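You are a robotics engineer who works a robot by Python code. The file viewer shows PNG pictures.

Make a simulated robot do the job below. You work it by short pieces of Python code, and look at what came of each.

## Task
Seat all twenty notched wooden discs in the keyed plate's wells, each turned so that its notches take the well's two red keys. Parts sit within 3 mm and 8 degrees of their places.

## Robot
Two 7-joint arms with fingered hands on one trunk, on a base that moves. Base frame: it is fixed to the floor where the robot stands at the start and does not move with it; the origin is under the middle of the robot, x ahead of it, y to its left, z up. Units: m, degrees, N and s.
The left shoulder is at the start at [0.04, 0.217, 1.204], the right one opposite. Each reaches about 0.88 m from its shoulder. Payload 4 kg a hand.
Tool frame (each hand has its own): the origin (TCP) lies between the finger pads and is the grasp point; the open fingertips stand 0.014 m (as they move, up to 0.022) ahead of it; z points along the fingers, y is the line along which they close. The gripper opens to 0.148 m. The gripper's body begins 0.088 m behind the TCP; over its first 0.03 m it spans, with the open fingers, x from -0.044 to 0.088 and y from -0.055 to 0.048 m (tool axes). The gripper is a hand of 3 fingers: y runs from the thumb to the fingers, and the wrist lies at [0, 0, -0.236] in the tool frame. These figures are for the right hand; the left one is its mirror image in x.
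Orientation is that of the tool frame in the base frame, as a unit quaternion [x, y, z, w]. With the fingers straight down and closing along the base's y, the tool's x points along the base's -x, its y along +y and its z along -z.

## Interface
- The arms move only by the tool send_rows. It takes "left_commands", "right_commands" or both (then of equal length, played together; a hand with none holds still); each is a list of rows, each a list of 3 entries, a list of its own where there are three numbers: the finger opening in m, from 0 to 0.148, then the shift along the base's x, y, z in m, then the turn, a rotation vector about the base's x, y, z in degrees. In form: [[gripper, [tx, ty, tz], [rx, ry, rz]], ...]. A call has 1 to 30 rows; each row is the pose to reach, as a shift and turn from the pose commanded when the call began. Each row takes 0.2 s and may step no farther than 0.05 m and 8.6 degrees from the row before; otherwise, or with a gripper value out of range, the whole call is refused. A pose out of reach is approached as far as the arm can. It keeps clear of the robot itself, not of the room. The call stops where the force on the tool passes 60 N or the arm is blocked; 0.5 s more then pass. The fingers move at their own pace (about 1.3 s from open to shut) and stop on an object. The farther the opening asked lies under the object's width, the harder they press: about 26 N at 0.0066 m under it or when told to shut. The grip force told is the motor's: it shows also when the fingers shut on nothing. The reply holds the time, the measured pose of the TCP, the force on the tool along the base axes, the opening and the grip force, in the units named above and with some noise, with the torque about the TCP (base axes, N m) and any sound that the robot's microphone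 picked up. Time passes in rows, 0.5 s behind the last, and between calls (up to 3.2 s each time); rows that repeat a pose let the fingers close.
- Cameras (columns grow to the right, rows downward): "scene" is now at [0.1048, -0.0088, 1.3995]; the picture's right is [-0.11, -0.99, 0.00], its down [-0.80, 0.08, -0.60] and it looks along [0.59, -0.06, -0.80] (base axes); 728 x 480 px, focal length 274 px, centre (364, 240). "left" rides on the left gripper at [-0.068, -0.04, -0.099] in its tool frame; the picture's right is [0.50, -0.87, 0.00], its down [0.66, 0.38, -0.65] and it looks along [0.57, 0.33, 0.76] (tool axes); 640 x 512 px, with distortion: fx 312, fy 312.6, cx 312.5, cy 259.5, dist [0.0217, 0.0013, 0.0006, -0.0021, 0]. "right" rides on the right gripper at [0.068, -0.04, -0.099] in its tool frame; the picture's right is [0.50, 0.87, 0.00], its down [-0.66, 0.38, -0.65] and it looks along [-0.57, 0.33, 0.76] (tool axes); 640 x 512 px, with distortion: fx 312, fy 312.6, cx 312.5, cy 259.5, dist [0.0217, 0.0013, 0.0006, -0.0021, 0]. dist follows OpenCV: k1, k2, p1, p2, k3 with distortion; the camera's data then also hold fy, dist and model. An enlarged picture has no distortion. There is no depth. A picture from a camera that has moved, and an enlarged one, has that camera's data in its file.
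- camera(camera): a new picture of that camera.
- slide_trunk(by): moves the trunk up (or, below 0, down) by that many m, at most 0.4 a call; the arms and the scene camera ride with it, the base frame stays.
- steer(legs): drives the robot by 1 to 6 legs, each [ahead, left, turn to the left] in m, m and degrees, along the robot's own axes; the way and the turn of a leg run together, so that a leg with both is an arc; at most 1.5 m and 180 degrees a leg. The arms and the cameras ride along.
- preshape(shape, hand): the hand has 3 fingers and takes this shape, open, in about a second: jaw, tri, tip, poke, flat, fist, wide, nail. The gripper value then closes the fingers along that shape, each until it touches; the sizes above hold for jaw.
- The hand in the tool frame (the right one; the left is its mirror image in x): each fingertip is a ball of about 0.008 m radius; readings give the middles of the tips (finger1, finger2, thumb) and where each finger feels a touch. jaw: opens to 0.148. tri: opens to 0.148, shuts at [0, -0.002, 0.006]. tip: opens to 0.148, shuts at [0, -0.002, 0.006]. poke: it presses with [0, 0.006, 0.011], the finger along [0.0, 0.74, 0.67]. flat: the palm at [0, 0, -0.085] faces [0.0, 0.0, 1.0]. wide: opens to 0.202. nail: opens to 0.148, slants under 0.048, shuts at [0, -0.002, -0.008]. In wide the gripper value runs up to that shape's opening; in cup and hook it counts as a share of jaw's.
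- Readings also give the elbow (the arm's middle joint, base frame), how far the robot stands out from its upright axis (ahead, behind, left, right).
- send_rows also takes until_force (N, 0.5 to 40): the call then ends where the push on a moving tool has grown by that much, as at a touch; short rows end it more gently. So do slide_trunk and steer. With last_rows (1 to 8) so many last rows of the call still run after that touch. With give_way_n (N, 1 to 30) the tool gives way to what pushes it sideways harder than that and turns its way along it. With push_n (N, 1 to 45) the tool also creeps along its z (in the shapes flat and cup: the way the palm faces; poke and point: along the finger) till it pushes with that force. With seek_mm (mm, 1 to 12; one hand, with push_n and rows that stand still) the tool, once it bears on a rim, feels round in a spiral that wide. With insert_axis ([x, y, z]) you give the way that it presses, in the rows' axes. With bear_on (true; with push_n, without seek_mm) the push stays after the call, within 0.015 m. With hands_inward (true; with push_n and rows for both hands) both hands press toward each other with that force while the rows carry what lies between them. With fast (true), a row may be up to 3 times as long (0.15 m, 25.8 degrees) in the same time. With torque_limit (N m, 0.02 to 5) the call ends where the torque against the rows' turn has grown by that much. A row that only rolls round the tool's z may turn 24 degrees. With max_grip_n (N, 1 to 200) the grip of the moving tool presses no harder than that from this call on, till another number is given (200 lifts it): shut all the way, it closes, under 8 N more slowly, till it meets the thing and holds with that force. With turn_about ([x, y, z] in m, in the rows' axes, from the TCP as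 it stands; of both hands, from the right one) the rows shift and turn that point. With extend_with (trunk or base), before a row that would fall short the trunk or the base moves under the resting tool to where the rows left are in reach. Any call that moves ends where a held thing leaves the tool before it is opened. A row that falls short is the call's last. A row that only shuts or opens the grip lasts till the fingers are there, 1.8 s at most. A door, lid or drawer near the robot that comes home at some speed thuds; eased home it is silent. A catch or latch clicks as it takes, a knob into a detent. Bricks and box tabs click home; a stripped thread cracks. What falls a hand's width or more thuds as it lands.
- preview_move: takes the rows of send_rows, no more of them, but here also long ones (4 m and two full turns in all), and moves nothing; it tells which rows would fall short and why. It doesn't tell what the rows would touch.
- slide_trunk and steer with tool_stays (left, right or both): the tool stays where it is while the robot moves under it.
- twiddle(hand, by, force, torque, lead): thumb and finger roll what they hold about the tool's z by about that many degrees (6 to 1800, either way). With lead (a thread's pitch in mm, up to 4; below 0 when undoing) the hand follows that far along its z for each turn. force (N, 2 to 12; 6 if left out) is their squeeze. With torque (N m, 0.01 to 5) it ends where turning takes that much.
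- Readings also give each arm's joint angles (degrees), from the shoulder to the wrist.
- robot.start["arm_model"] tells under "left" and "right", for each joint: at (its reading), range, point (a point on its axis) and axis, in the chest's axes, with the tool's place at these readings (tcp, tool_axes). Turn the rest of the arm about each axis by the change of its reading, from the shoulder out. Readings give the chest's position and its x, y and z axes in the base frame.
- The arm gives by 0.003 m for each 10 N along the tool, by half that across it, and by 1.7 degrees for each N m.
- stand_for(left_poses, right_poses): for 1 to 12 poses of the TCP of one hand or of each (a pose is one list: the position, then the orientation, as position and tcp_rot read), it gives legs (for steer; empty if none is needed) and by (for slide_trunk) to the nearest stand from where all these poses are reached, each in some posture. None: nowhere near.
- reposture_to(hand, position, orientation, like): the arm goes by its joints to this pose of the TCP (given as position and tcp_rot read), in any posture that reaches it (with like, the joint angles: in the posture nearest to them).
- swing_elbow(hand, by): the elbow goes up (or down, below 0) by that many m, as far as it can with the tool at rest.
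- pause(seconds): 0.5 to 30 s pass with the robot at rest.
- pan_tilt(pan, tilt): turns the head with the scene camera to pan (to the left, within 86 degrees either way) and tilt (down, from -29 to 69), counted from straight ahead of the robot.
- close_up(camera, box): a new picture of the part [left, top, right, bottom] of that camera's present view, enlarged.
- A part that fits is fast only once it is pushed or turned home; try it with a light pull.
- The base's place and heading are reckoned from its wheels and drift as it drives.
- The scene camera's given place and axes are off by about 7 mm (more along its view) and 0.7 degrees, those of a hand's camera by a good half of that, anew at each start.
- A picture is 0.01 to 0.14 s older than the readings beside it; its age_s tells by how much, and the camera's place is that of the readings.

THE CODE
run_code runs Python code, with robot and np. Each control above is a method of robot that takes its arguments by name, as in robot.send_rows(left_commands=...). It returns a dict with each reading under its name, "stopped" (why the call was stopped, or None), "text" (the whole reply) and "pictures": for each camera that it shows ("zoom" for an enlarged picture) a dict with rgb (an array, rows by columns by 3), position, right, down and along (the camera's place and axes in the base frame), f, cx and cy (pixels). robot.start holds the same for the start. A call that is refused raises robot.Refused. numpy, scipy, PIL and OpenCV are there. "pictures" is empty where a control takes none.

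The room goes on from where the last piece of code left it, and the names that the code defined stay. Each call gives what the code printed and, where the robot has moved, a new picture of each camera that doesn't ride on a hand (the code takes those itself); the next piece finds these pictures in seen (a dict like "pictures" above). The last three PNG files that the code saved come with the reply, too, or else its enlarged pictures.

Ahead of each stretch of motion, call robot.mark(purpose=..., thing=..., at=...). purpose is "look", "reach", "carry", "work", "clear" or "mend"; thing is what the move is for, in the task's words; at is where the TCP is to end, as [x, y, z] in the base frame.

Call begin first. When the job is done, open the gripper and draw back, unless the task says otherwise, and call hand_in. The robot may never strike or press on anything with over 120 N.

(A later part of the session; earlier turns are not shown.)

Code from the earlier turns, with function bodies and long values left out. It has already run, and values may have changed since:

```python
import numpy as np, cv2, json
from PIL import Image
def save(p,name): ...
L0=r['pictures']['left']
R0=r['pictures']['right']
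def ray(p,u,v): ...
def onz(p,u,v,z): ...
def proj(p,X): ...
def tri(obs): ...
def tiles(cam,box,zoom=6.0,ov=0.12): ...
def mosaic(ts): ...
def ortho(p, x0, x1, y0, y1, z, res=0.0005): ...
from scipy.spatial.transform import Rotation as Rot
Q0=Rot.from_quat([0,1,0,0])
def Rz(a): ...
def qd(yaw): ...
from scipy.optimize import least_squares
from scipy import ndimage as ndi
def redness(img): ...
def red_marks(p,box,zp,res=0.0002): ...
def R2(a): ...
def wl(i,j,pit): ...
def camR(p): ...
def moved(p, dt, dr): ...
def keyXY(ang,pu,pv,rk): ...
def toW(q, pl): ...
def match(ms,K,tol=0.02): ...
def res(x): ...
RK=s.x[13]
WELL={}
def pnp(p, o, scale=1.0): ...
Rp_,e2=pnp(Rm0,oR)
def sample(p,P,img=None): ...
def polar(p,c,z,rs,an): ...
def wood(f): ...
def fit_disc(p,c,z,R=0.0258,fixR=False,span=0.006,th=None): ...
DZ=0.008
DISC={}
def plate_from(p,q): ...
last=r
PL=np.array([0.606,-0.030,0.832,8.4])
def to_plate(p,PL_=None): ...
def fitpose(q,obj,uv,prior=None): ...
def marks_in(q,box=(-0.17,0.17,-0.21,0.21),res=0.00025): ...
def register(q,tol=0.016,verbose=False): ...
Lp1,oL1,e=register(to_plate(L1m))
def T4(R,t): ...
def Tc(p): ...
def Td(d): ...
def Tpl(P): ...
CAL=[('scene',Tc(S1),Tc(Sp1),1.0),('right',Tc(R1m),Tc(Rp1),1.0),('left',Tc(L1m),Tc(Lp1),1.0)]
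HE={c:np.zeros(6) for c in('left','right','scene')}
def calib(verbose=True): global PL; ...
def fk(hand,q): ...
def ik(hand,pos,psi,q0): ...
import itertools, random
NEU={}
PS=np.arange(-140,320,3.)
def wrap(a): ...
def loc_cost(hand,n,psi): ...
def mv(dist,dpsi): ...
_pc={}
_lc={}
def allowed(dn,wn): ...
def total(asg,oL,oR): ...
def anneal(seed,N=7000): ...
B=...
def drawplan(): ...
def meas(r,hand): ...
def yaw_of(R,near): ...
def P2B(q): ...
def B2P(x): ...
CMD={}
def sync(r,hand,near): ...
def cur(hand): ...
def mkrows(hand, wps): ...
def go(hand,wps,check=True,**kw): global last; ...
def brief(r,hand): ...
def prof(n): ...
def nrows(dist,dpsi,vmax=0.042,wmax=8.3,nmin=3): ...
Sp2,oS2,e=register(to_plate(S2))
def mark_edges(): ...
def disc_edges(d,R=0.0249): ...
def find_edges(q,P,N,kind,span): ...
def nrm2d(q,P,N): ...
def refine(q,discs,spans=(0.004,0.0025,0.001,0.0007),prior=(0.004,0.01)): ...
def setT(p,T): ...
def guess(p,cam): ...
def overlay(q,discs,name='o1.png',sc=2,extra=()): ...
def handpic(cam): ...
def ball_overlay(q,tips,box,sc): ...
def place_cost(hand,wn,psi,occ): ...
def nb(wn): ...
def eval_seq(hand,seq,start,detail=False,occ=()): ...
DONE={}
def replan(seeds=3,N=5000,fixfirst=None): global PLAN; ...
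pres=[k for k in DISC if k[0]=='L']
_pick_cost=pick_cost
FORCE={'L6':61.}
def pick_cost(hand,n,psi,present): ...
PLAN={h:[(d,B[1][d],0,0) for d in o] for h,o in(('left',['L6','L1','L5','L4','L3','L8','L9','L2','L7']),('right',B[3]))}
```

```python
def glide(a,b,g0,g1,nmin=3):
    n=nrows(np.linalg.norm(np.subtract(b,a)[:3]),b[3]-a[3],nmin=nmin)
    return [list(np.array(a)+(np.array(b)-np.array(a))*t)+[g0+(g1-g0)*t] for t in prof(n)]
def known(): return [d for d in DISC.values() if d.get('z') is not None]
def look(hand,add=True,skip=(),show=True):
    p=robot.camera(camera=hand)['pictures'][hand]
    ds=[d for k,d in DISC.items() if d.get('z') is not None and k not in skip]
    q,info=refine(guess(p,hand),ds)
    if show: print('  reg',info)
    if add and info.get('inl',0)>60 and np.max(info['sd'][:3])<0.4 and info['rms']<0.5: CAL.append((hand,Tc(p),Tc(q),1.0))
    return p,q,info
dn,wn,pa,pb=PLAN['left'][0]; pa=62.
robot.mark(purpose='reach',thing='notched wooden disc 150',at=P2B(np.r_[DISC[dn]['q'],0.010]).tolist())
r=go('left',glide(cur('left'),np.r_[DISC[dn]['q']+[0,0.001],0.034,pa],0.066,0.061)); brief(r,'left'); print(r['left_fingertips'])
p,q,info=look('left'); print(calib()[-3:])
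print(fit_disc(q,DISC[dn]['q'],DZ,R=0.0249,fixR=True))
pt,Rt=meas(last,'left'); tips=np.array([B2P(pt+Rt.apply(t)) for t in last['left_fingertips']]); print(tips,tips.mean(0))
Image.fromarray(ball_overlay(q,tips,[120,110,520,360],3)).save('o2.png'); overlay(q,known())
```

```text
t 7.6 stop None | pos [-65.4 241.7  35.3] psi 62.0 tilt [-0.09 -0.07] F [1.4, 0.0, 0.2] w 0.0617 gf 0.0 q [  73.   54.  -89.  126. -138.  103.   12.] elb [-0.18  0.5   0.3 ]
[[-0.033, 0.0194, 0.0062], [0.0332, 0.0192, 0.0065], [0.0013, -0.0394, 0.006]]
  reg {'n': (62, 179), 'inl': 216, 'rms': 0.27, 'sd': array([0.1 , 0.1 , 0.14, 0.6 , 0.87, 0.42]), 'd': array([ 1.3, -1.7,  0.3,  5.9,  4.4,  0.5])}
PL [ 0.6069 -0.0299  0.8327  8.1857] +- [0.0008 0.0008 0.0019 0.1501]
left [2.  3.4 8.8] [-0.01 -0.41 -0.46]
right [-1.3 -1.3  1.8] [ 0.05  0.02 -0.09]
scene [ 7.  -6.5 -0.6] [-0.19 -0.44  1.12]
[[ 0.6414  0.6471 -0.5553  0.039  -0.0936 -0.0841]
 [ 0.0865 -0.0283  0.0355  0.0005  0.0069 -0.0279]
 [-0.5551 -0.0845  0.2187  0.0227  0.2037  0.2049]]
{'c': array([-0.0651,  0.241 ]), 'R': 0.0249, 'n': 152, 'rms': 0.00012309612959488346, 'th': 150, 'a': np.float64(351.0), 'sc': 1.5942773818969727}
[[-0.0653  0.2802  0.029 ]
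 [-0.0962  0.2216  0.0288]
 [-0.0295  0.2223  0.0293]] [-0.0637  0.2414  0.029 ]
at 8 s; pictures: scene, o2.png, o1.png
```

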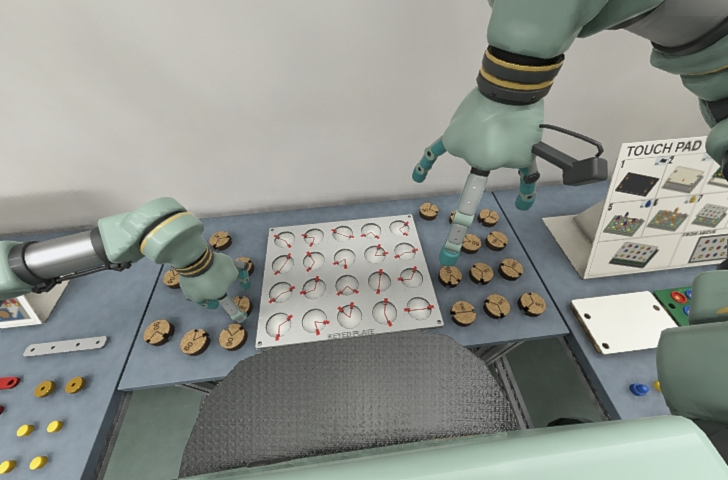

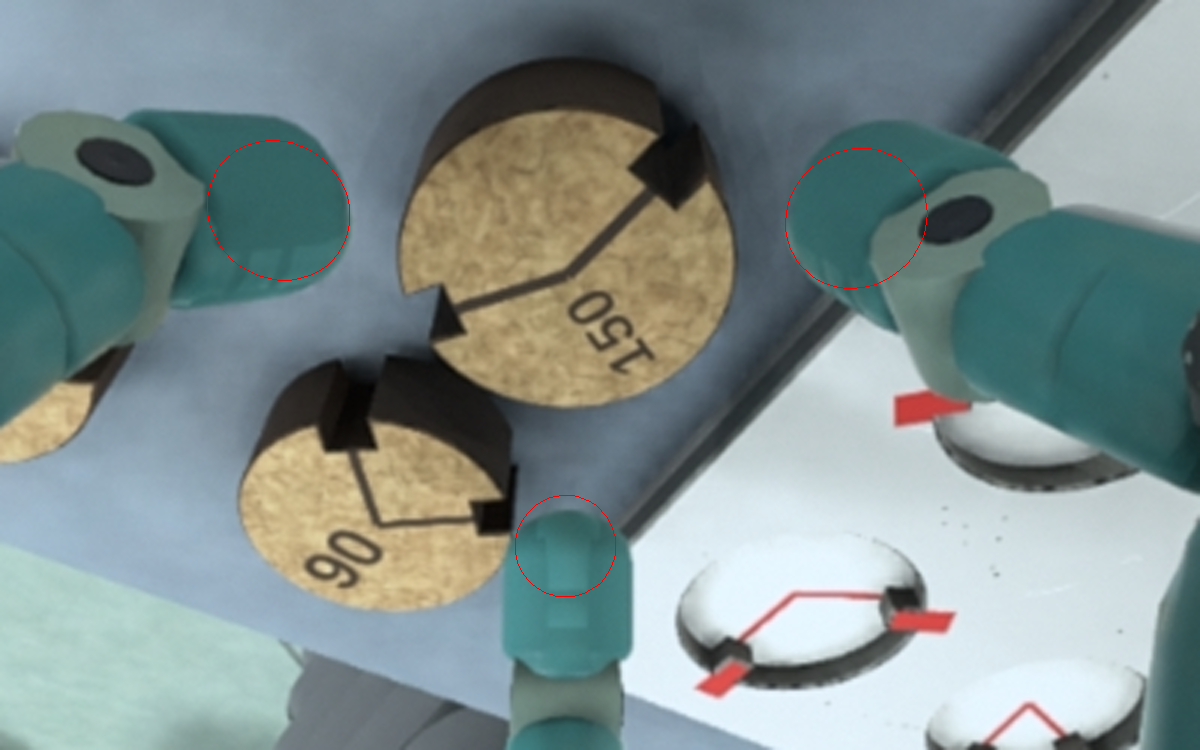

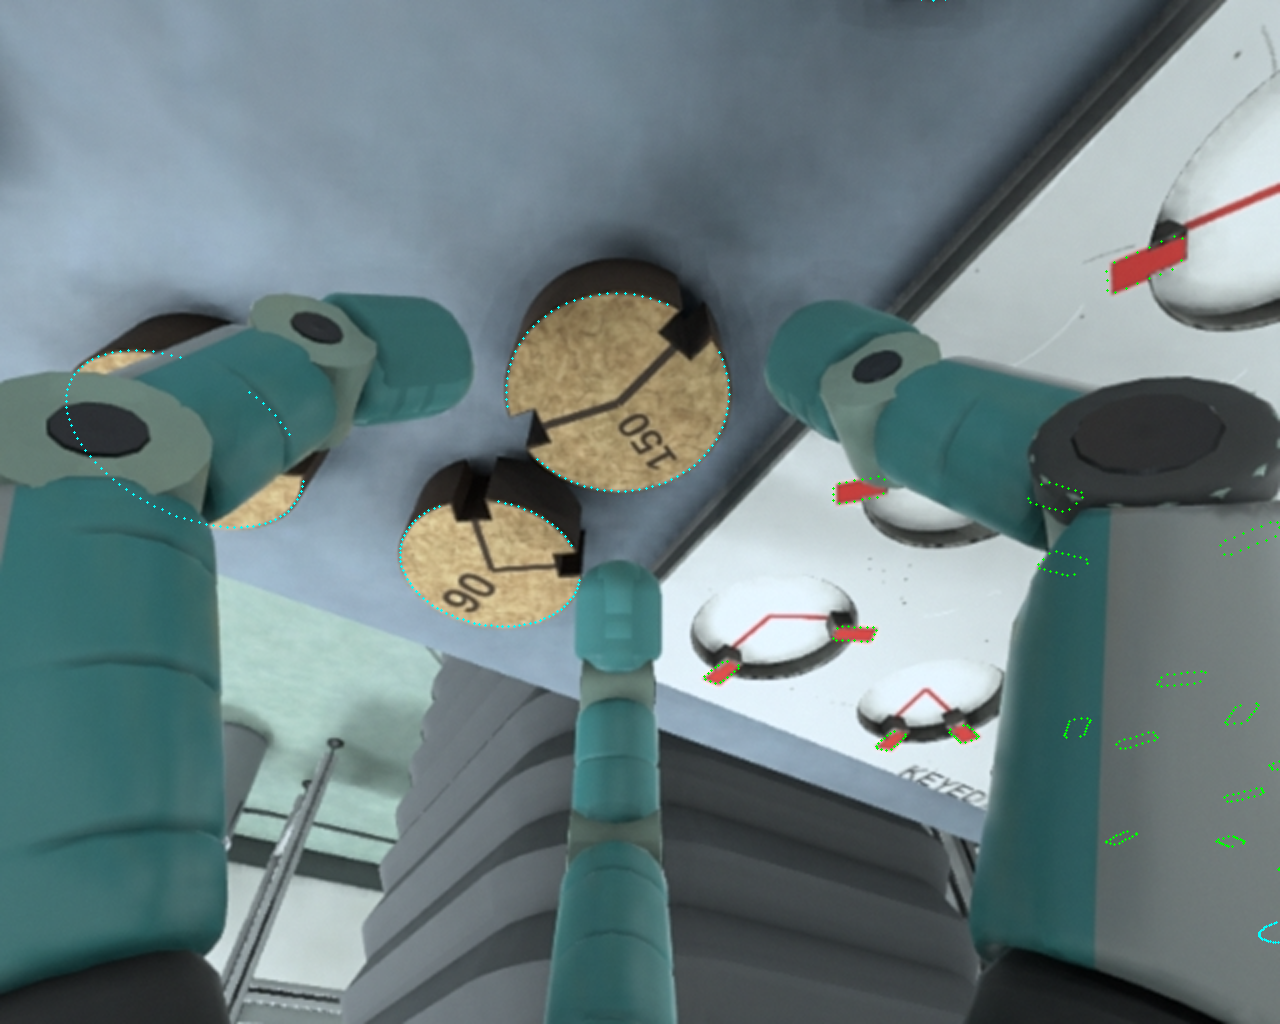

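```python
def Thc(hand):
    s_=-1 if hand=='left' else 1
    c,s30=np.cos(np.radians(30)),0.5; el=np.arccos(0.7568)
    al=np.array([-s_*c*np.sin(el),s30*np.sin(el),np.cos(el)]); ri=np.array([0.5,s_*c,0]); return T4(np.stack([ri,np.cross(al,ri),al],1),[s_*0.0684,-0.0397,-0.0995])
for hand,pp,rr in(('left',L0,robot.start),('right',R0,robot.start),('left',p,last),('right',robot.camera(camera='right')['pictures']['right'],last)):
    pt,Rt=meas(rr,hand); T=np.linalg.inv(T4(Rt.as_matrix(),pt))@Tc(pp); print(hand,T[:3,3],np.degrees(Rot.from_matrix(T[:3,:3]@Thc(hand)[:3,:3].T).as_rotvec()))
rr=robot.camera(camera='left'); print(rr.keys(),rr['text'])
def toolpose(q,hand):
    T=Tc(q)@np.linalg.inv(Td(HE[hand]))@np.linalg.inv(Thc(hand)); return T
def tp(T,near): 
    R=Rot.from_matrix(T[:3,:3]); y=yaw_of(R,near); return np.r_[T[:3,3],y],np.degrees((R*(Rz(y)*Q0).inv()).as_rotvec())[:2]
print('seen',tp(toolpose(q,'left'),60),'given',tp(toolpose(guess(p,'left'),'left'),60),'cmd',cur('left'))
```

```text
left [-0.0683 -0.0404 -0.1007] [ 0.0352 -0.0703  0.0885]
right [ 0.0683 -0.039  -0.0998] [ 0.0205 -0.0293  0.0047]
left [-0.0676 -0.0403 -0.1004] [ 0.0371 -0.0424  0.1121]
right [ 0.0685 -0.0403 -0.1009] [-0.0345 -0.0749 -0.028 ]
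dict_keys(['stopped', 'text', 'taken', 'pictures']) taken
seen (array([-0.0634,  0.241 ,  0.0364, 61.9339]), array([0.1502, 0.0671])) given (array([-0.0635,  0.2411,  0.0361, 61.9117]), array([-0.0822, -0.1046])) cmd [-0.0634  0.2423  0.034  61.9762]
at 8 s; pictures: none, as the robot has not moved
```

```python
def Thc(hand):
    s_=-1 if hand=='left' else 1
    c,s30=np.cos(np.radians(30)),0.5; el=np.arccos(0.7568)
    al=np.array([-s_*c*np.sin(el),s30*np.sin(el),np.cos(el)]); ri=np.array([0.5,s_*c,0]); return T4(np.stack([ri,np.cross(al,ri),al],1),[s_*0.0682,-0.040,-0.1004])
def resync(q,hand):
    c=CMD[hand]; s_,tl=tp(toolpose(q,hand),c['yaw']-PL[3]); d=s_-cur(hand)
    c['p']=P2B(s_[:3]); c['R']=Rz(d[3])*c['R']; c['yaw']+=d[3]; return d,tl
print(resync(q,'left'))
a=cur('left'); D=DISC[dn]['q']; g=0.061
wps=[[*D,0.028,pa,g],[*D,0.022,pa,g],[*D,0.017,pa,g],[*D,0.013,pa,g],[*D,0.0095,pa,g]]
r=go('left',wps,until_force=4); brief(r,'left')
if not r['stopped']:
    p,q,info=look('left',add=False); print(tp(toolpose(q,'left'),60)); save(p,'o2.png')
    r=go('left',[[*D,0.0095,pa,0.040]],max_grip_n=12); brief(r,'left'); print(r['text'])
p,q,info=look('left',skip=[dn],add=False); overlay(q,known())
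```

```text
(array([-0.0002, -0.0009,  0.0015, -0.0423]), array([0.1502, 0.0671]))
t 9.2 stop None | pos [-64.4 241.8  10.5] psi 62.0 tilt [-0.09 -0.07] F [0.0, -1.0, -0.5] w 0.0617 gf 0.0 q [  70.   54.  -90.  125. -140.  100.   13.] elb [-0.18  0.49  0.29]
  reg {'n': (52, 160), 'inl': 190, 'rms': 0.27, 'sd': array([0.08, 0.08, 0.15, 0.55, 0.85, 0.62]), 'd': array([ 0.3,  0.7,  0.4,  2.9, -2.2,  1.9])}
(array([-0.0647,  0.2415,  0.01  , 62.0385]), array([ 0.0911, -0.222 ]))
t 10.5 stop None | pos [-64.  242.3  10.5] psi 62.0 tilt [-0.09 -0.07] F [0.2, 0.7, -0.2] w 0.0489 gf 12.0 q [  70.   54.  -90.  125. -140.  100.   13.] elb [-0.18  0.49  0.29]
    ['left_touch: [[-0.0225, 0.013, 0.0048], [0.0211, 0.013, 0.0051], [-0.0005, -0.0256, 0.0049]]']
t: 10.5
left_position: [0.509, 0.2008, 0.8432]
left_tcp_rot: [-0.575, 0.818, -0.001, 0.0]
left_contact_force: [0.2, 0.7, -0.2]
left_mean force: [-0.03, -0.12, 0.15]
left_wrist_torque: [-0.01, -0.01, -0.01]
left_gripper_width: 0.0489
left_grasp_force: 12.0
left_shape: jaw
left_fingertips: [[-0.0258, 0.0153, 0.0051], [0.026, 0.015, 0.0048], [-0.0014, -0.0307, 0.0051]]
left_touch: [[-0.0225, 0.013, 0.0048], [0.0211, 0.013, 0.0051], [-0.0005, -0.0256, 0.0049]]
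left_joint angles: [69.8, 53.8, -90.0, 124.7, -140.5, 100.3, 12.8]
left_elbow: [0.3573, 0.4306, 1.1208]
right_position: [0.5289, -0.211, 1.1369]
right_tcp_rot: [-0.072, 0.997, 0.0, -0.002]
right_contact_force: [-0.1, 0.7, -0.1]
right_mean force: [-0.04, -0.32, 0.16]
right_wrist_torque: [-0.03, 0.0, -0.01]
right_gripper_width: 0.1481
right_grasp_force: 0.0
right_shape: jaw
right_fingertips: [[0.0707, 0.0402, 0.006], [-0.071, 0.0414, 0.0061], [0.0002, -0.0821, 0.0058]]
right_joint angles: [103.1, 40.6, -68.3, 127.5, -113.8, 135.9, 132.1]
right_elbow: [0.5497, -0.4725, 1.2828]
left joints allow a turn about the tool's z of: [210.0, -180.0]
trunk travel left (down, up): [-0.375, 0.131]
robot x, y, heading: [0.1689, -0.094, 8.5]
stands out: [0.476, 0.276, 0.558, 0.506]
chest position: [0.1696, -0.0923, 1.2022]
chest axes: [[0.9893, 0.1455, -0.004], [-0.1455, 0.9894, -0.0004], [0.0039, 0.001, 1.0]]
head pan, tilt: [-6.0, 53.0]
  reg {'n': (54, 78), 'inl': 112, 'rms': 0.29, 'sd': array([0.13, 0.17, 0.08, 0.89, 0.68, 0.74]), 'd': array([ 1.9, -0.4,  0.2,  3.5,  5.1, -2.6])}
at 11 s; pictures: scene, o2.png, o1.png
```

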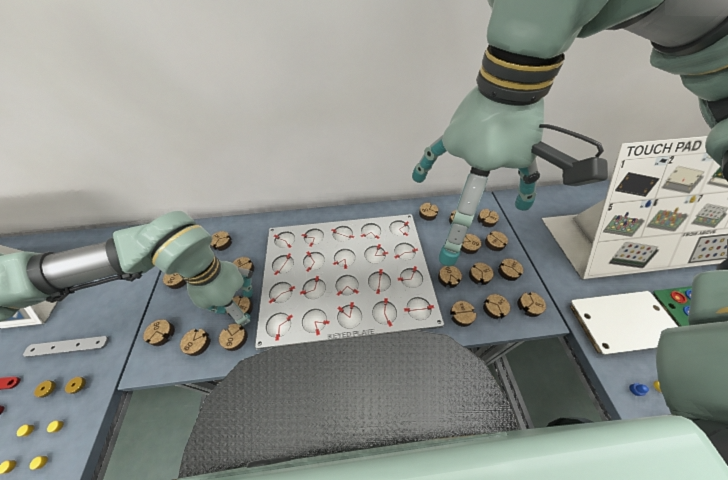

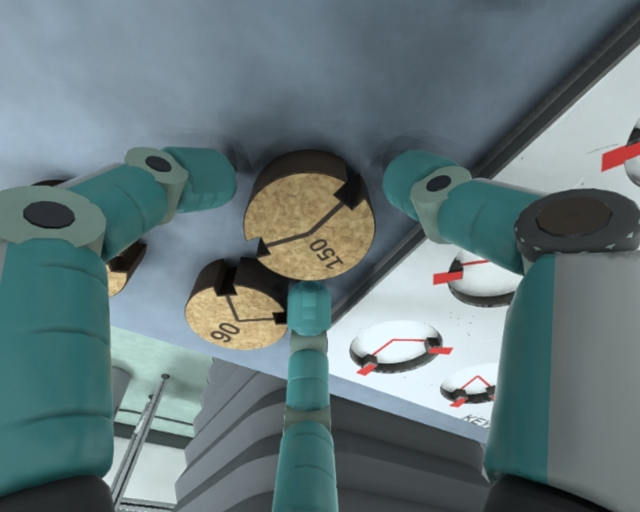

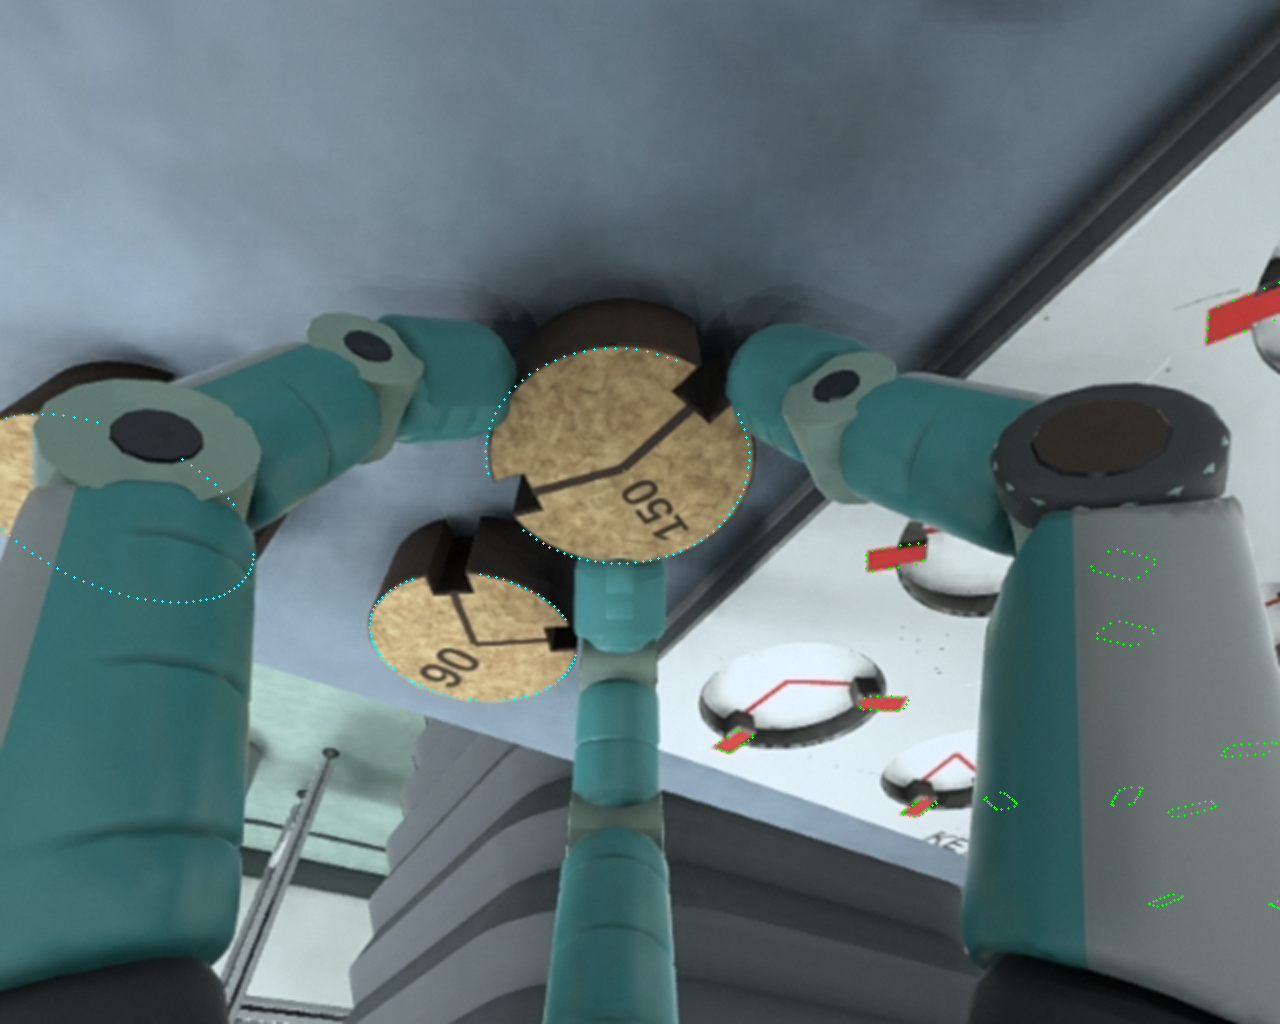

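```python
def transfer(a,b,g0,g1,h_clear,h_top,pre,post):
    # pre: heights of the straight lift; post: heights of the straight descent
    a=np.array(a,float); b=np.array(b,float)
    w=[[a[0],a[1],h,a[3],g0] for h in pre]
    n=nrows(np.linalg.norm((b-a)[:2]),b[3]-a[3],vmax=0.044,nmin=4)
    for i,t in enumerate(prof(n)):
        x=a+(b-a)*t; s_=(i+1)/n
        h=pre[-1]*(1-s_)+h_clear*s_; h+=(h_top-h)*min(1,np.sin(np.pi*s_)*1.5)**0.8
        w.append([x[0],x[1],h,x[3],g0+(g1-g0)*min(1,2*t)])
    w+=[[b[0],b[1],h,b[3],g1] for h in post]
    return w
def fit_held(q,c,th,a0,tilt=True):
    # disc top in the plate frame: centre, tilt, first notch direction
    x=np.r_[c,0,0]; an=np.arange(0,360,3.); an=an[np.min([np.abs(wrap(an-a)) for a in(a0,a0+th)],0)>17]
    N0=np.c_[np.cos(np.radians(an)),np.sin(np.radians(an)),0*an]
    for sp in(0.005,0.002,0.001,0.0006):
        Rm=Rot.from_rotvec([x[3],x[4],0]); N=Rm.apply(N0)
        P,Nn,U,idx=find_edges(q,x[:3]+0.0249*N,N,'disc',sp)
        if len(P)<25: return None
        n=nrm2d(q,P,Nn); sc=0.25*q['f']/312 if q['f']<700 else 0.6
        f=lambda y:np.r_[((proj(q,y[:3]+0.0249*Rot.from_rotvec([y[3],y[4],0]).apply(N0[idx]))-U)*n).sum(1)/sc,y[3:]/(0.03 if tilt else 1e-4)]
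        s=least_squares(f,x,x_scale=0.001,loss='cauchy',f_scale=5 if sp>0.003 else 1.5); x=s.x
    inl=np.abs(s.fun[:len(P)])<3
    Rm=Rot.from_rotvec([x[3],x[4],0]); an=np.arange(0,360,0.25); rs=np.arange(0.004,0.0165,0.0004)
    Pp=np.stack([np.outer(np.cos(np.radians(an)),rs),np.outer(np.sin(np.radians(an)),rs),np.zeros((len(an),len(rs)))],-1)
    f=sample(q,x[:3]+Rm.apply(Pp.reshape(-1,3)).reshape(Pp.shape)); v=f[...,0]; dk=np.clip(1-v/np.percentile(v,75),0,1)
    pr=ndi.gaussian_filter1d(np.percentile(dk,25,axis=1)+0.5*dk.mean(1),6,mode='wrap')
    sc2=pr+np.roll(pr,-int(th*4)); sc2=np.where(np.abs(wrap(an-a0))<40,sc2,0); j=sc2.argmax()
    return dict(c=x[:3],tilt=np.degrees(x[3:]),a=float(a0+wrap(an[j]-a0)),sc=round(float(sc2[j]),2),n=int(inl.sum()),rms=round(float(s.fun[:len(P)][inl].std()*sc),2))
HG=0.0095; GRIP=0.040
hd=fit_held(q,np.r_[DISC[dn]['q'],DZ],150,DISC[dn]['a']); print(hd, fit_held(q,np.r_[DISC[dn]['q'],DZ],150,DISC[dn]['a'],False))
pb=pa+wrap(WELL[wn]['a']-DISC[dn]['a'])
wps=transfer(cur('left'),np.r_[WELL[wn]['q'],0,pb],GRIP,GRIP,0.038,0.056,[HG+0.008,HG+0.023],[0.029,HG+0.015])
print(np.round(wps,3))
robot.mark(purpose='carry',thing='notched wooden disc 150',at=P2B(np.r_[WELL[wn]['q'],0.014]).tolist())
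DISC[dn]['z']=None
r=go('left',wps); brief(r,'left')
p,q,info=look('left'); print(calib()[-2:])
print('tool',tp(toolpose(q,'left'),pb),cur('left'))
for tl in(True,False):
    hd=fit_held(q,np.r_[WELL[wn]['q'],DZ+0.015],150,WELL[wn]['a'],tl); print(hd,WELL[wn])
overlay(q,known()+[dict(q=hd['c'][:2],z=hd['c'][2],a=hd['a'],th=150)])
```

```text
{'c': array([-0.0648,  0.2402,  0.0072]), 'tilt': array([0.3802, 0.8171]), 'a': 349.5, 'sc': 1.85, 'n': 82, 'rms': 0.25} {'c': array([-0.0648,  0.2403,  0.0073]), 'tilt': array([0.    , 0.0008]), 'a': 350.0, 'sc': 1.84, 'n': 71, 'rms': 0.18}
[[ -0.065   0.241   0.018  62.      0.04 ]
 [ -0.065   0.241   0.032  62.      0.04 ]
 [ -0.057   0.237   0.045  65.286   0.04 ]
 [ -0.04    0.228   0.054  71.857   0.04 ]
 [ -0.018   0.218   0.056  80.071   0.04 ]
 [  0.003   0.207   0.056  88.286   0.04 ]
 [  0.024   0.197   0.056  96.5     0.04 ]
 [  0.046   0.186   0.056 104.714   0.04 ]
 [  0.067   0.175   0.056 112.929   0.04 ]
 [  0.088   0.165   0.054 121.143   0.04 ]
 [  0.105   0.156   0.047 127.714   0.04 ]
 [  0.114   0.152   0.038 131.      0.04 ]
 [  0.114   0.152   0.029 131.      0.04 ]
 [  0.114   0.152   0.024 131.      0.04 ]]
t 14.4 stop None | pos [114.5 152.6  23.9] psi 131.0 tilt [ 0.07 -0.15] F [-0.5, -0.2, 0.0] w 0.0489 gf 12.2 q [  71.   27.  -78.   81. -143.  110.   58.] elb [-0.08  0.36  0.27]
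    ['left_touch: [[-0.0211, 0.013, 0.0042], [0.0219, 0.0127, 0.0053], [-0.0002, -0.0264, 0.0051]]']
  reg {'n': (50, 0), 'inl': 36, 'rms': 0.32, 'sd': array([0.53, 0.23, 0.3 , 1.51, 2.83, 1.47]), 'd': array([-0. ,  0.3,  1.3,  2.5, -0.8,  3.8])}
PL [ 0.6069 -0.0299  0.8327  8.1857] +- [0.0008 0.0008 0.0019 0.1501]
left [2.  3.4 8.8] [-0.01 -0.41 -0.46]
right [-1.3 -1.3  1.8] [ 0.05  0.02 -0.09]
scene [ 7.  -6.5 -0.6] [-0.19 -0.44  1.12]
[[ 0.0865 -0.0283  0.0355  0.0005  0.0069 -0.0279]
 [-0.5551 -0.0845  0.2187  0.0227  0.2037  0.2049]]
tool (array([  0.1134,   0.1528,   0.0237, 131.1936]), array([ 0.2211, -0.1437])) [  0.114    0.152    0.0245 131.    ]
{'c': array([0.1143, 0.153 , 0.0229]), 'tilt': array([0.7662, 0.2648]), 'a': 59.5, 'sc': 1.84, 'n': 57, 'rms': 0.18} {'a': np.float64(60.0), 'th': 150, 'q': array([0.114, 0.152])}
{'c': array([0.1143, 0.1525, 0.0222]), 'tilt': array([0.0005, 0.0001]), 'a': 59.25, 'sc': 1.82, 'n': 53, 'rms': 0.19} {'a': np.float64(60.0), 'th': 150, 'q': array([0.114, 0.152])}
at 14 s; pictures: scene, o1.png
```

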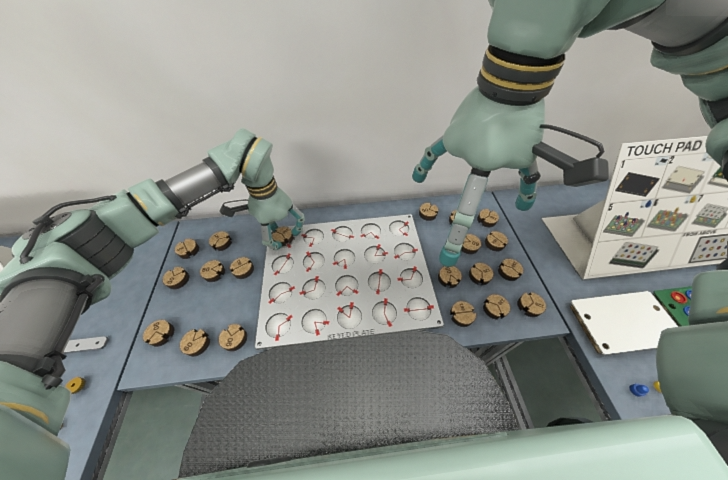

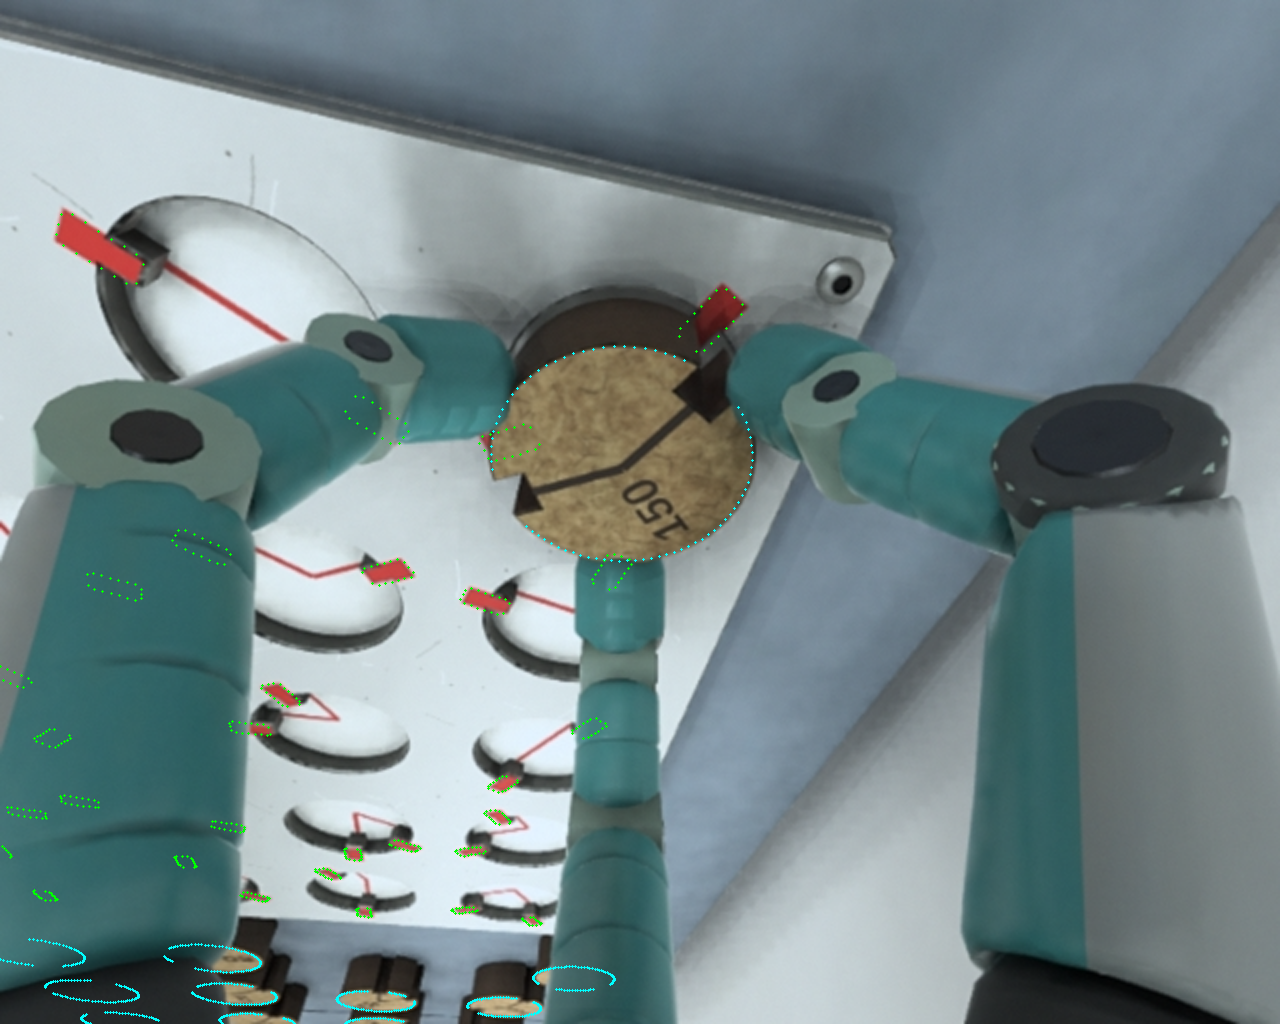

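```python
def find_edges(q,P,N,kind,span):
    H,W_=q['rgb'].shape[:2]
    dep=(P-q['position'])@q['along']; uv=proj(q,P); V=q['position']-P; dist=np.linalg.norm(V,axis=1)
    ok=(dep>0.05)&(uv[:,0]>8)&(uv[:,0]<W_-8)&(uv[:,1]>8)&(uv[:,1]<H-8)&(dist<2.2*dep)&(V[:,2]>0.33*dist)
    idx=np.nonzero(ok)[0]; P,N,uv=P[ok],N[ok],uv[ok]
    if not len(P): return P,N,np.zeros((0,2)),idx
    n=nrm2d(q,P,N); dn_=((proj(q,P+1e-4*N)-uv)*n).sum(1)/1e-4; n=n*np.sign(dn_)[:,None]; pxm=np.abs(dn_)
    w=10; stp=0.25; L=int(np.ceil(np.clip(span*pxm,1.2,40).max()/stp))+w+4
    ts=np.arange(-L,L+1)*stp
    U=(uv[:,None]+ts[None,:,None]*n[:,None]).astype(np.float32)
    f=cv2.remap(q['rgb'],U[...,0],U[...,1],cv2.INTER_LINEAR).astype(np.float32)
    if kind=='mark': g=(f[...,0]-f[...,1])*(np.abs(f[...,1]-f[...,2])<12+0.2*np.abs(f[...,0]-f[...,1])); lo=55
    else: g=(f[...,0]-f[...,2])*(f[...,1]>f[...,2]+0.25*(f[...,0]-f[...,2])-6); lo=30
    g=np.clip(g,-15,None); gs=ndi.uniform_filter1d(g,5,axis=1); sc=gs[:,:-2*w]-gs[:,2*w:]; sc=ndi.uniform_filter1d(sc,9,axis=1)
    sc=np.where(np.abs(ts[w:-w])[None]<=np.clip(span*pxm,1.2,40)[:,None],sc,-1)
    out=[];keep=[]
    for i in range(len(P)):
        j=int(np.argmax(sc[i]))+w
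        for it in range(2):
            if j<w or j>len(ts)-w-1: hi=0; break
            hi,lw=gs[i,j-w],gs[i,j+w]
            if hi<lo or lw>0.45*hi: hi=0; break
            e=j-w+np.clip((g[i,j-w:j+w+1]-lw)/(hi-lw),-0.1,1.1).sum()-0.5; j=int(round(e))
        if hi: out.append(uv[i]+n[i]*(e-L)*stp); keep.append(i)
    if not keep: return P[:0],N[:0],np.zeros((0,2)),idx[:0]
    return P[keep],N[keep],np.array(out),idx[keep]
# fit the size of the marks from the early sharp pictures
def mark_edges(hw=0.0035,ro=RK+0.0064,ri=RK-0.0064,z=0.0):
    P=[];N=[]
    for k,w in WELL.items():
        for a in(w['a'],w['a']+w['th']):
            e=np.array([np.cos(np.radians(a)),np.sin(np.radians(a)),0]); t=np.array([-e[1],e[0],0]); c=np.r_[w['q'],z]
            for s_ in(-0.005,-0.003,-0.001,0.001,0.003,0.005):
                for sg in(1,-1): P.append(c+(RK+s_)*e+sg*hw*t); N.append(sg*t)
            for s_ in(-0.002,-0.0007,0.0007,0.002): P.append(c+ro*e+s_*t); N.append(e)
            for s_ in(-0.0023,0.0023): P.append(c+ri*e+s_*t); N.append(-e)
    return np.array(P),np.array(N)
MP,MN=mark_edges()
pm=mosaic(tiles('left',[0,60,640,440],zoom=2.5))
qm,info=refine(guess(pm,'left'),known()); print(info)
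for nm,qq in(('L1',Lp1),('R0',Rp_),('S2',Sp2),('now',qm)):
    P,N,U,idx=find_edges(qq,MP,MN,'mark',0.001); n=nrm2d(qq,P,N)
    def f(x):
        M,_=mark_edges(*x[6:9]); return ((proj(moved(qq,x[:3],x[3:6]),M[idx])-U)*n).sum(1)
    s=least_squares(f,np.r_[np.zeros(6),0.0035,RK+0.0064,RK-0.0064],x_scale=0.001,loss='cauchy',f_scale=0.5); print(nm,len(P),np.median(np.abs(s.fun)),s.x*1e3)
```

```text
{'n': (177, 0), 'inl': 141, 'rms': 0.8, 'sd': array([0.16, 0.05, 0.1 , 0.3 , 0.98, 0.35]), 'd': array([-0.3,  0.1,  0.9,  1.8, -2.4,  0.8])}
L1 358 0.26318045543464874 [ 0.1262  0.1237 -0.0415 -0.2782  0.2475  0.0093  3.6074 33.0614 20.3659]
R0 715 0.34860930374963967 [ 0.1208  0.1547 -0.0473 -0.2176  0.1654 -0.1201  3.4621 33.0177 20.4125]
S2 714 0.2833611247760867 [ 0.1361  0.1053  0.0491 -0.1375  0.2226 -0.081   3.556  33.0402 20.3834]
now 178 0.3623438942900392 [ 0.1834 -0.3987 -0.3224 -0.2834  1.0276 -0.162   3.6157 33.1007 20.3863]
at 14 s; pictures: 200_zoom.png, 201_zoom.png, 202_zoom.png
```

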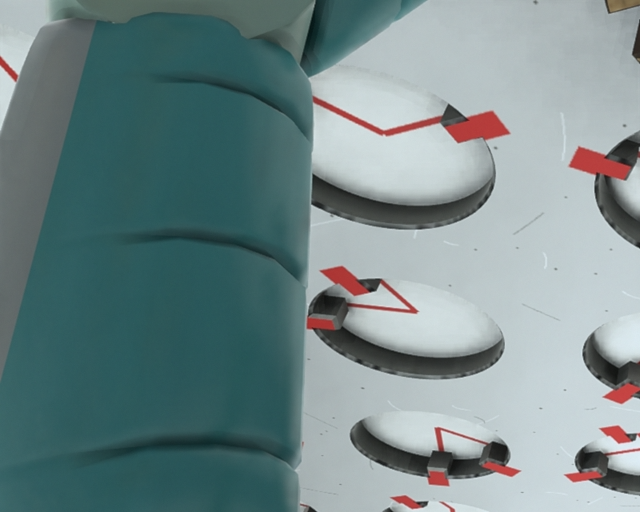

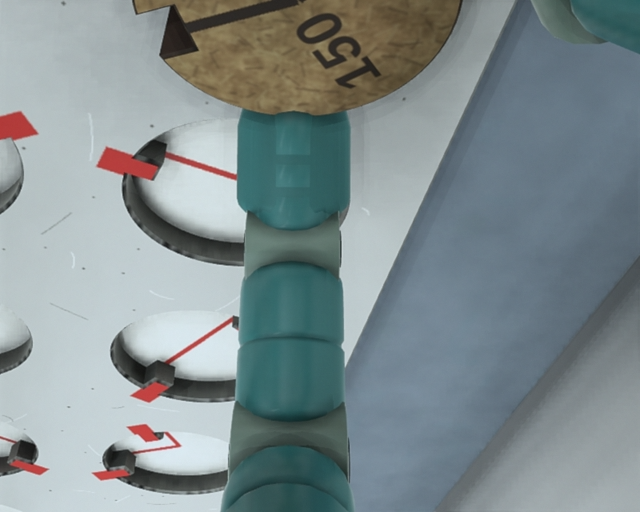

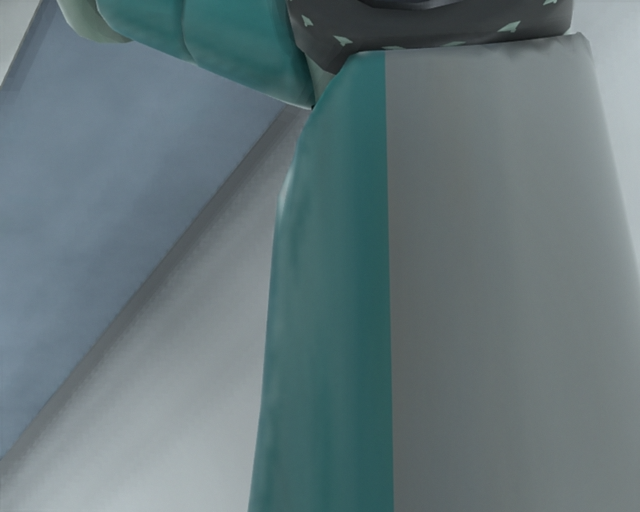

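```python
MP,MN=mark_edges(0.00355,0.03303,0.02038)
for k in DISC: DISC[k]['q']=DISC[k]['q']+0.00011
for nm,pp in(('plain',p),('zoom',pm)):
    qq,info=refine(guess(pp,'left'),known()); print(nm,info)
    print('  tool',tp(toolpose(qq,'left'),pb))
    for tl in(True,False): print('  ',fit_held(qq,np.r_[WELL[wn]['q'],DZ+0.015],150,WELL[wn]['a'],tl))
hd=fit_held(qq,np.r_[WELL[wn]['q'],DZ+0.015],150,WELL[wn]['a'])
Ss=mosaic(tiles('scene',[250,205,450,350])); Sq,info=refine(guess(Ss,'scene'),[]); print(info)
print(fit_held(Sq,hd['c'],150,60,False))
an=np.linspace(0,6.283,120); C=np.c_[np.cos(an),np.sin(an),0*an]
overlay(qq,known()+[dict(q=hd['c'][:2],z=hd['c'][2],a=hd['a'],th=150)],sc=1,extra=[(np.r_[WELL[wn]['q'],0]+0.0268*C,(255,0,255)),(hd['c']-[0,0,0.018]+0.025*C,(255,255,0))])
```

```text
plain {'n': (160, 0), 'inl': 134, 'rms': 0.32, 'sd': array([0.17, 0.06, 0.09, 0.32, 1.07, 0.38]), 'd': array([-0.1, -0.4,  0.7,  1.5, -2. ,  0.8])}
  tool (array([  0.1132,   0.1519,   0.0232, 131.0232]), array([ 0.1612, -0.2094]))
   {'c': array([0.1141, 0.1523, 0.0227]), 'tilt': array([0.7416, 0.0783]), 'a': 59.25, 'sc': 1.85, 'n': 77, 'rms': 0.14}
   {'c': array([0.1142, 0.152 , 0.0222]), 'tilt': array([0.001, 0.   ]), 'a': 59.0, 'sc': 1.85, 'n': 75, 'rms': 0.21}
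zoom {'n': (177, 0), 'inl': 143, 'rms': 0.63, 'sd': array([0.14, 0.05, 0.09, 0.29, 0.87, 0.33]), 'd': array([-0.1, -0.4,  0.5,  1.2, -0.9,  0.7])}
  tool (array([  0.1131,   0.1519,   0.023 , 131.0197]), array([ 0.1477, -0.145 ]))
   {'c': array([0.1141, 0.1521, 0.0225]), 'tilt': array([0.4404, 0.0539]), 'a': 59.0, 'sc': 1.89, 'n': 82, 'rms': 0.34}
   {'c': array([0.1141, 0.1519, 0.0222]), 'tilt': array([0.001, 0.   ]), 'a': 59.0, 'sc': 1.89, 'n': 79, 'rms': 0.37}
{'n': (693, 0), 'inl': 530, 'rms': 0.61, 'sd': array([0.24, 0.31, 0.21, 0.43, 0.45, 0.21]), 'd': array([ 0.2,  0.1,  0.1,  0.3,  0.3, -0.4])}
{'c': array([0.1165, 0.1534, 0.0199]), 'tilt': array([-0.    ,  0.0002]), 'a': 58.75, 'sc': 1.88, 'n': 85, 'rms': 0.36}
at 14 s; pictures: o1.png
```

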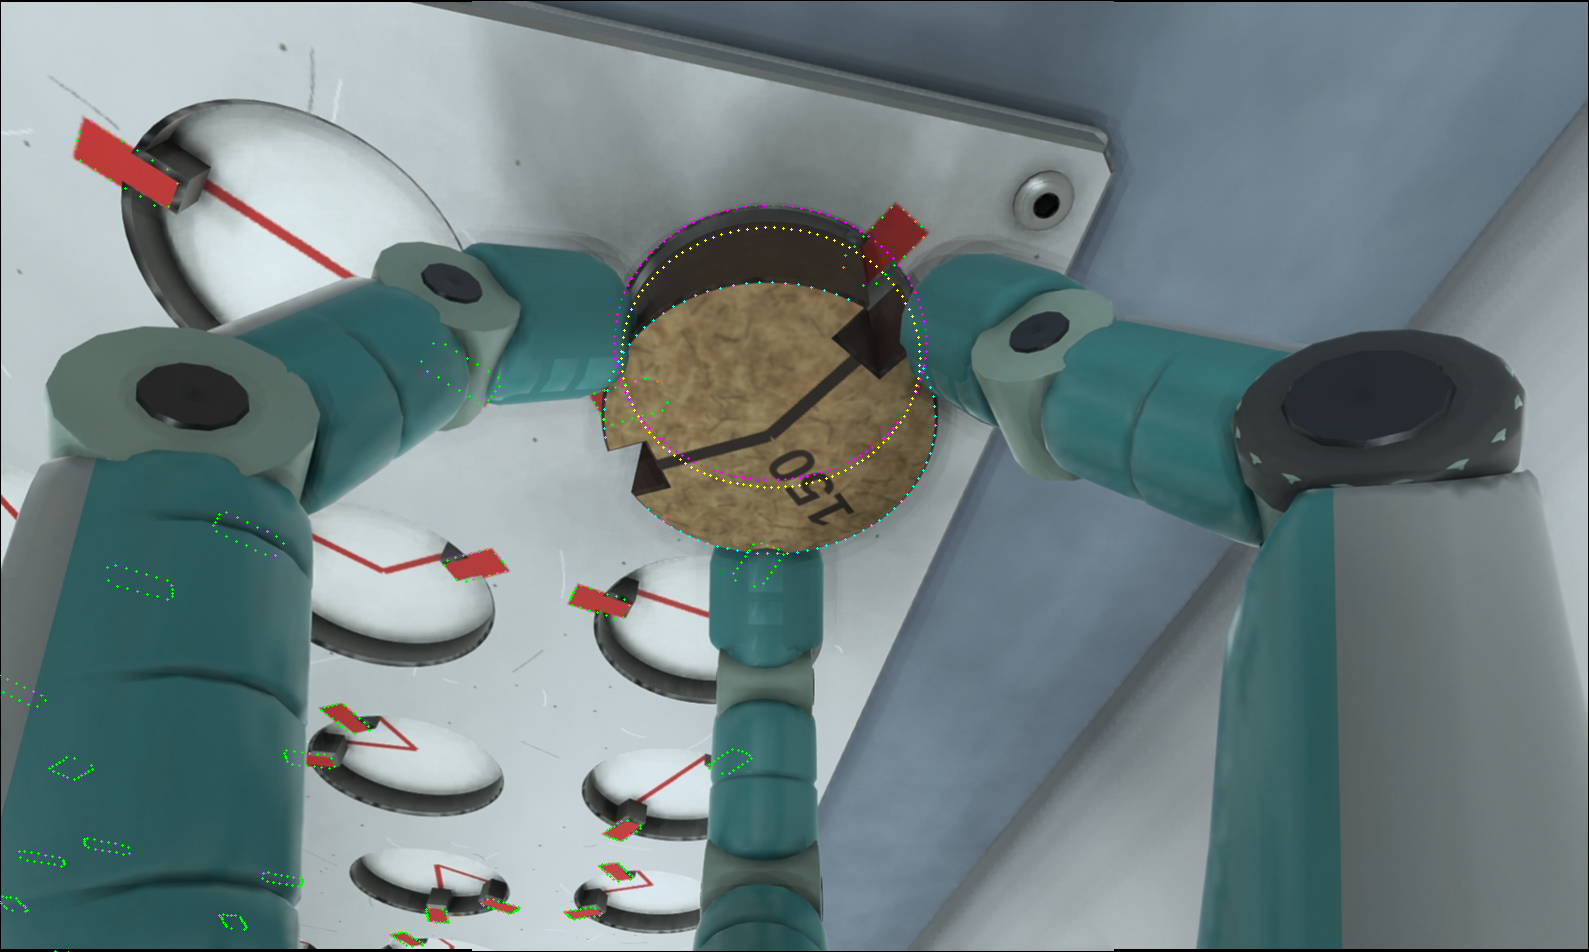

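```python
def seat_rows(hand,hd,wn,depth_top):
    # depth_top: height at which the disc's top is to end
    a=cur(hand); w=WELL[wn]; da=wrap(w['a']-hd['a']) if w['th']!=180 else (w['a']-hd['a']+90)%180-90
    t=np.radians(hd['tilt']); bot=hd['c'][:2]+0.5*0.020*np.array([-t[1],t[0]])
    e=w['q']-bot; dz=hd['c'][2]-depth_top; n=max(3,int(np.ceil(dz/0.004)))
    zs=np.r_[0.0005,np.linspace(0.0005,dz,n+1)[1:]]
    return [[a[0]+e[0],a[1]+e[1],a[2]-z_,a[3]+da,CMD[hand]['g']] for z_ in zs],e,da
CAL.append(('left',Tc(pm),Tc(qq),1.0))
wps,e,da=seat_rows('left',hd,wn,0.0105); print(e,da,np.round(wps,4))
robot.mark(purpose='work',thing='notched wooden disc 150',at=P2B(wps[-1][:3]).tolist())
r=go('left',wps,until_force=4); brief(r,'left')
p,q,info=look('left',add=False); print(tp(toolpose(q,'left'),pb)); print(fit_held(q,np.r_[WELL[wn]['q'],0.012],150,60))
z=robot.close_up(camera='left',box=[180,80,450,320])['pictures']['zoom']; save(z,'o1.png')
```

```text
[-0.0001 -0.0002] 1.0 [[  0.1139   0.1518   0.024  132.       0.04  ]
 [  0.1139   0.1518   0.0211 132.       0.04  ]
 [  0.1139   0.1518   0.0182 132.       0.04  ]
 [  0.1139   0.1518   0.0154 132.       0.04  ]
 [  0.1139   0.1518   0.0125 132.       0.04  ]]
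t 15.7 stop None | pos [113.6 152.9  12.9] psi 131.9 tilt [ 0.11 -0.04] F [-0.4, -0.6, 2.4] w 0.0489 gf 12.2 q [  70.   26.  -78.   80. -144.  109.   58.] elb [-0.09  0.35  0.26]
    ['left_touch: [[-0.0225, 0.0117, 0.0061], [0.0206, 0.0134, 0.0048], [-0.0002, -0.0256, 0.0048]]']
  reg {'n': (115, 0), 'inl': 89, 'rms': 0.32, 'sd': array([0.21, 0.08, 0.15, 0.5 , 1.46, 0.56]), 'd': array([-0.7, -0.1,  0.3,  0.6, -0.2,  0.3])}
(array([  0.113 ,   0.1518,   0.0129, 131.998 ]), array([ 0.0696, -0.0923]))
{'c': array([0.1137, 0.1521, 0.0127]), 'tilt': array([0.5956, 0.1612]), 'a': 60.25, 'sc': 1.84, 'n': 83, 'rms': 0.2}
at 16 s; pictures: scene, o1.png
```

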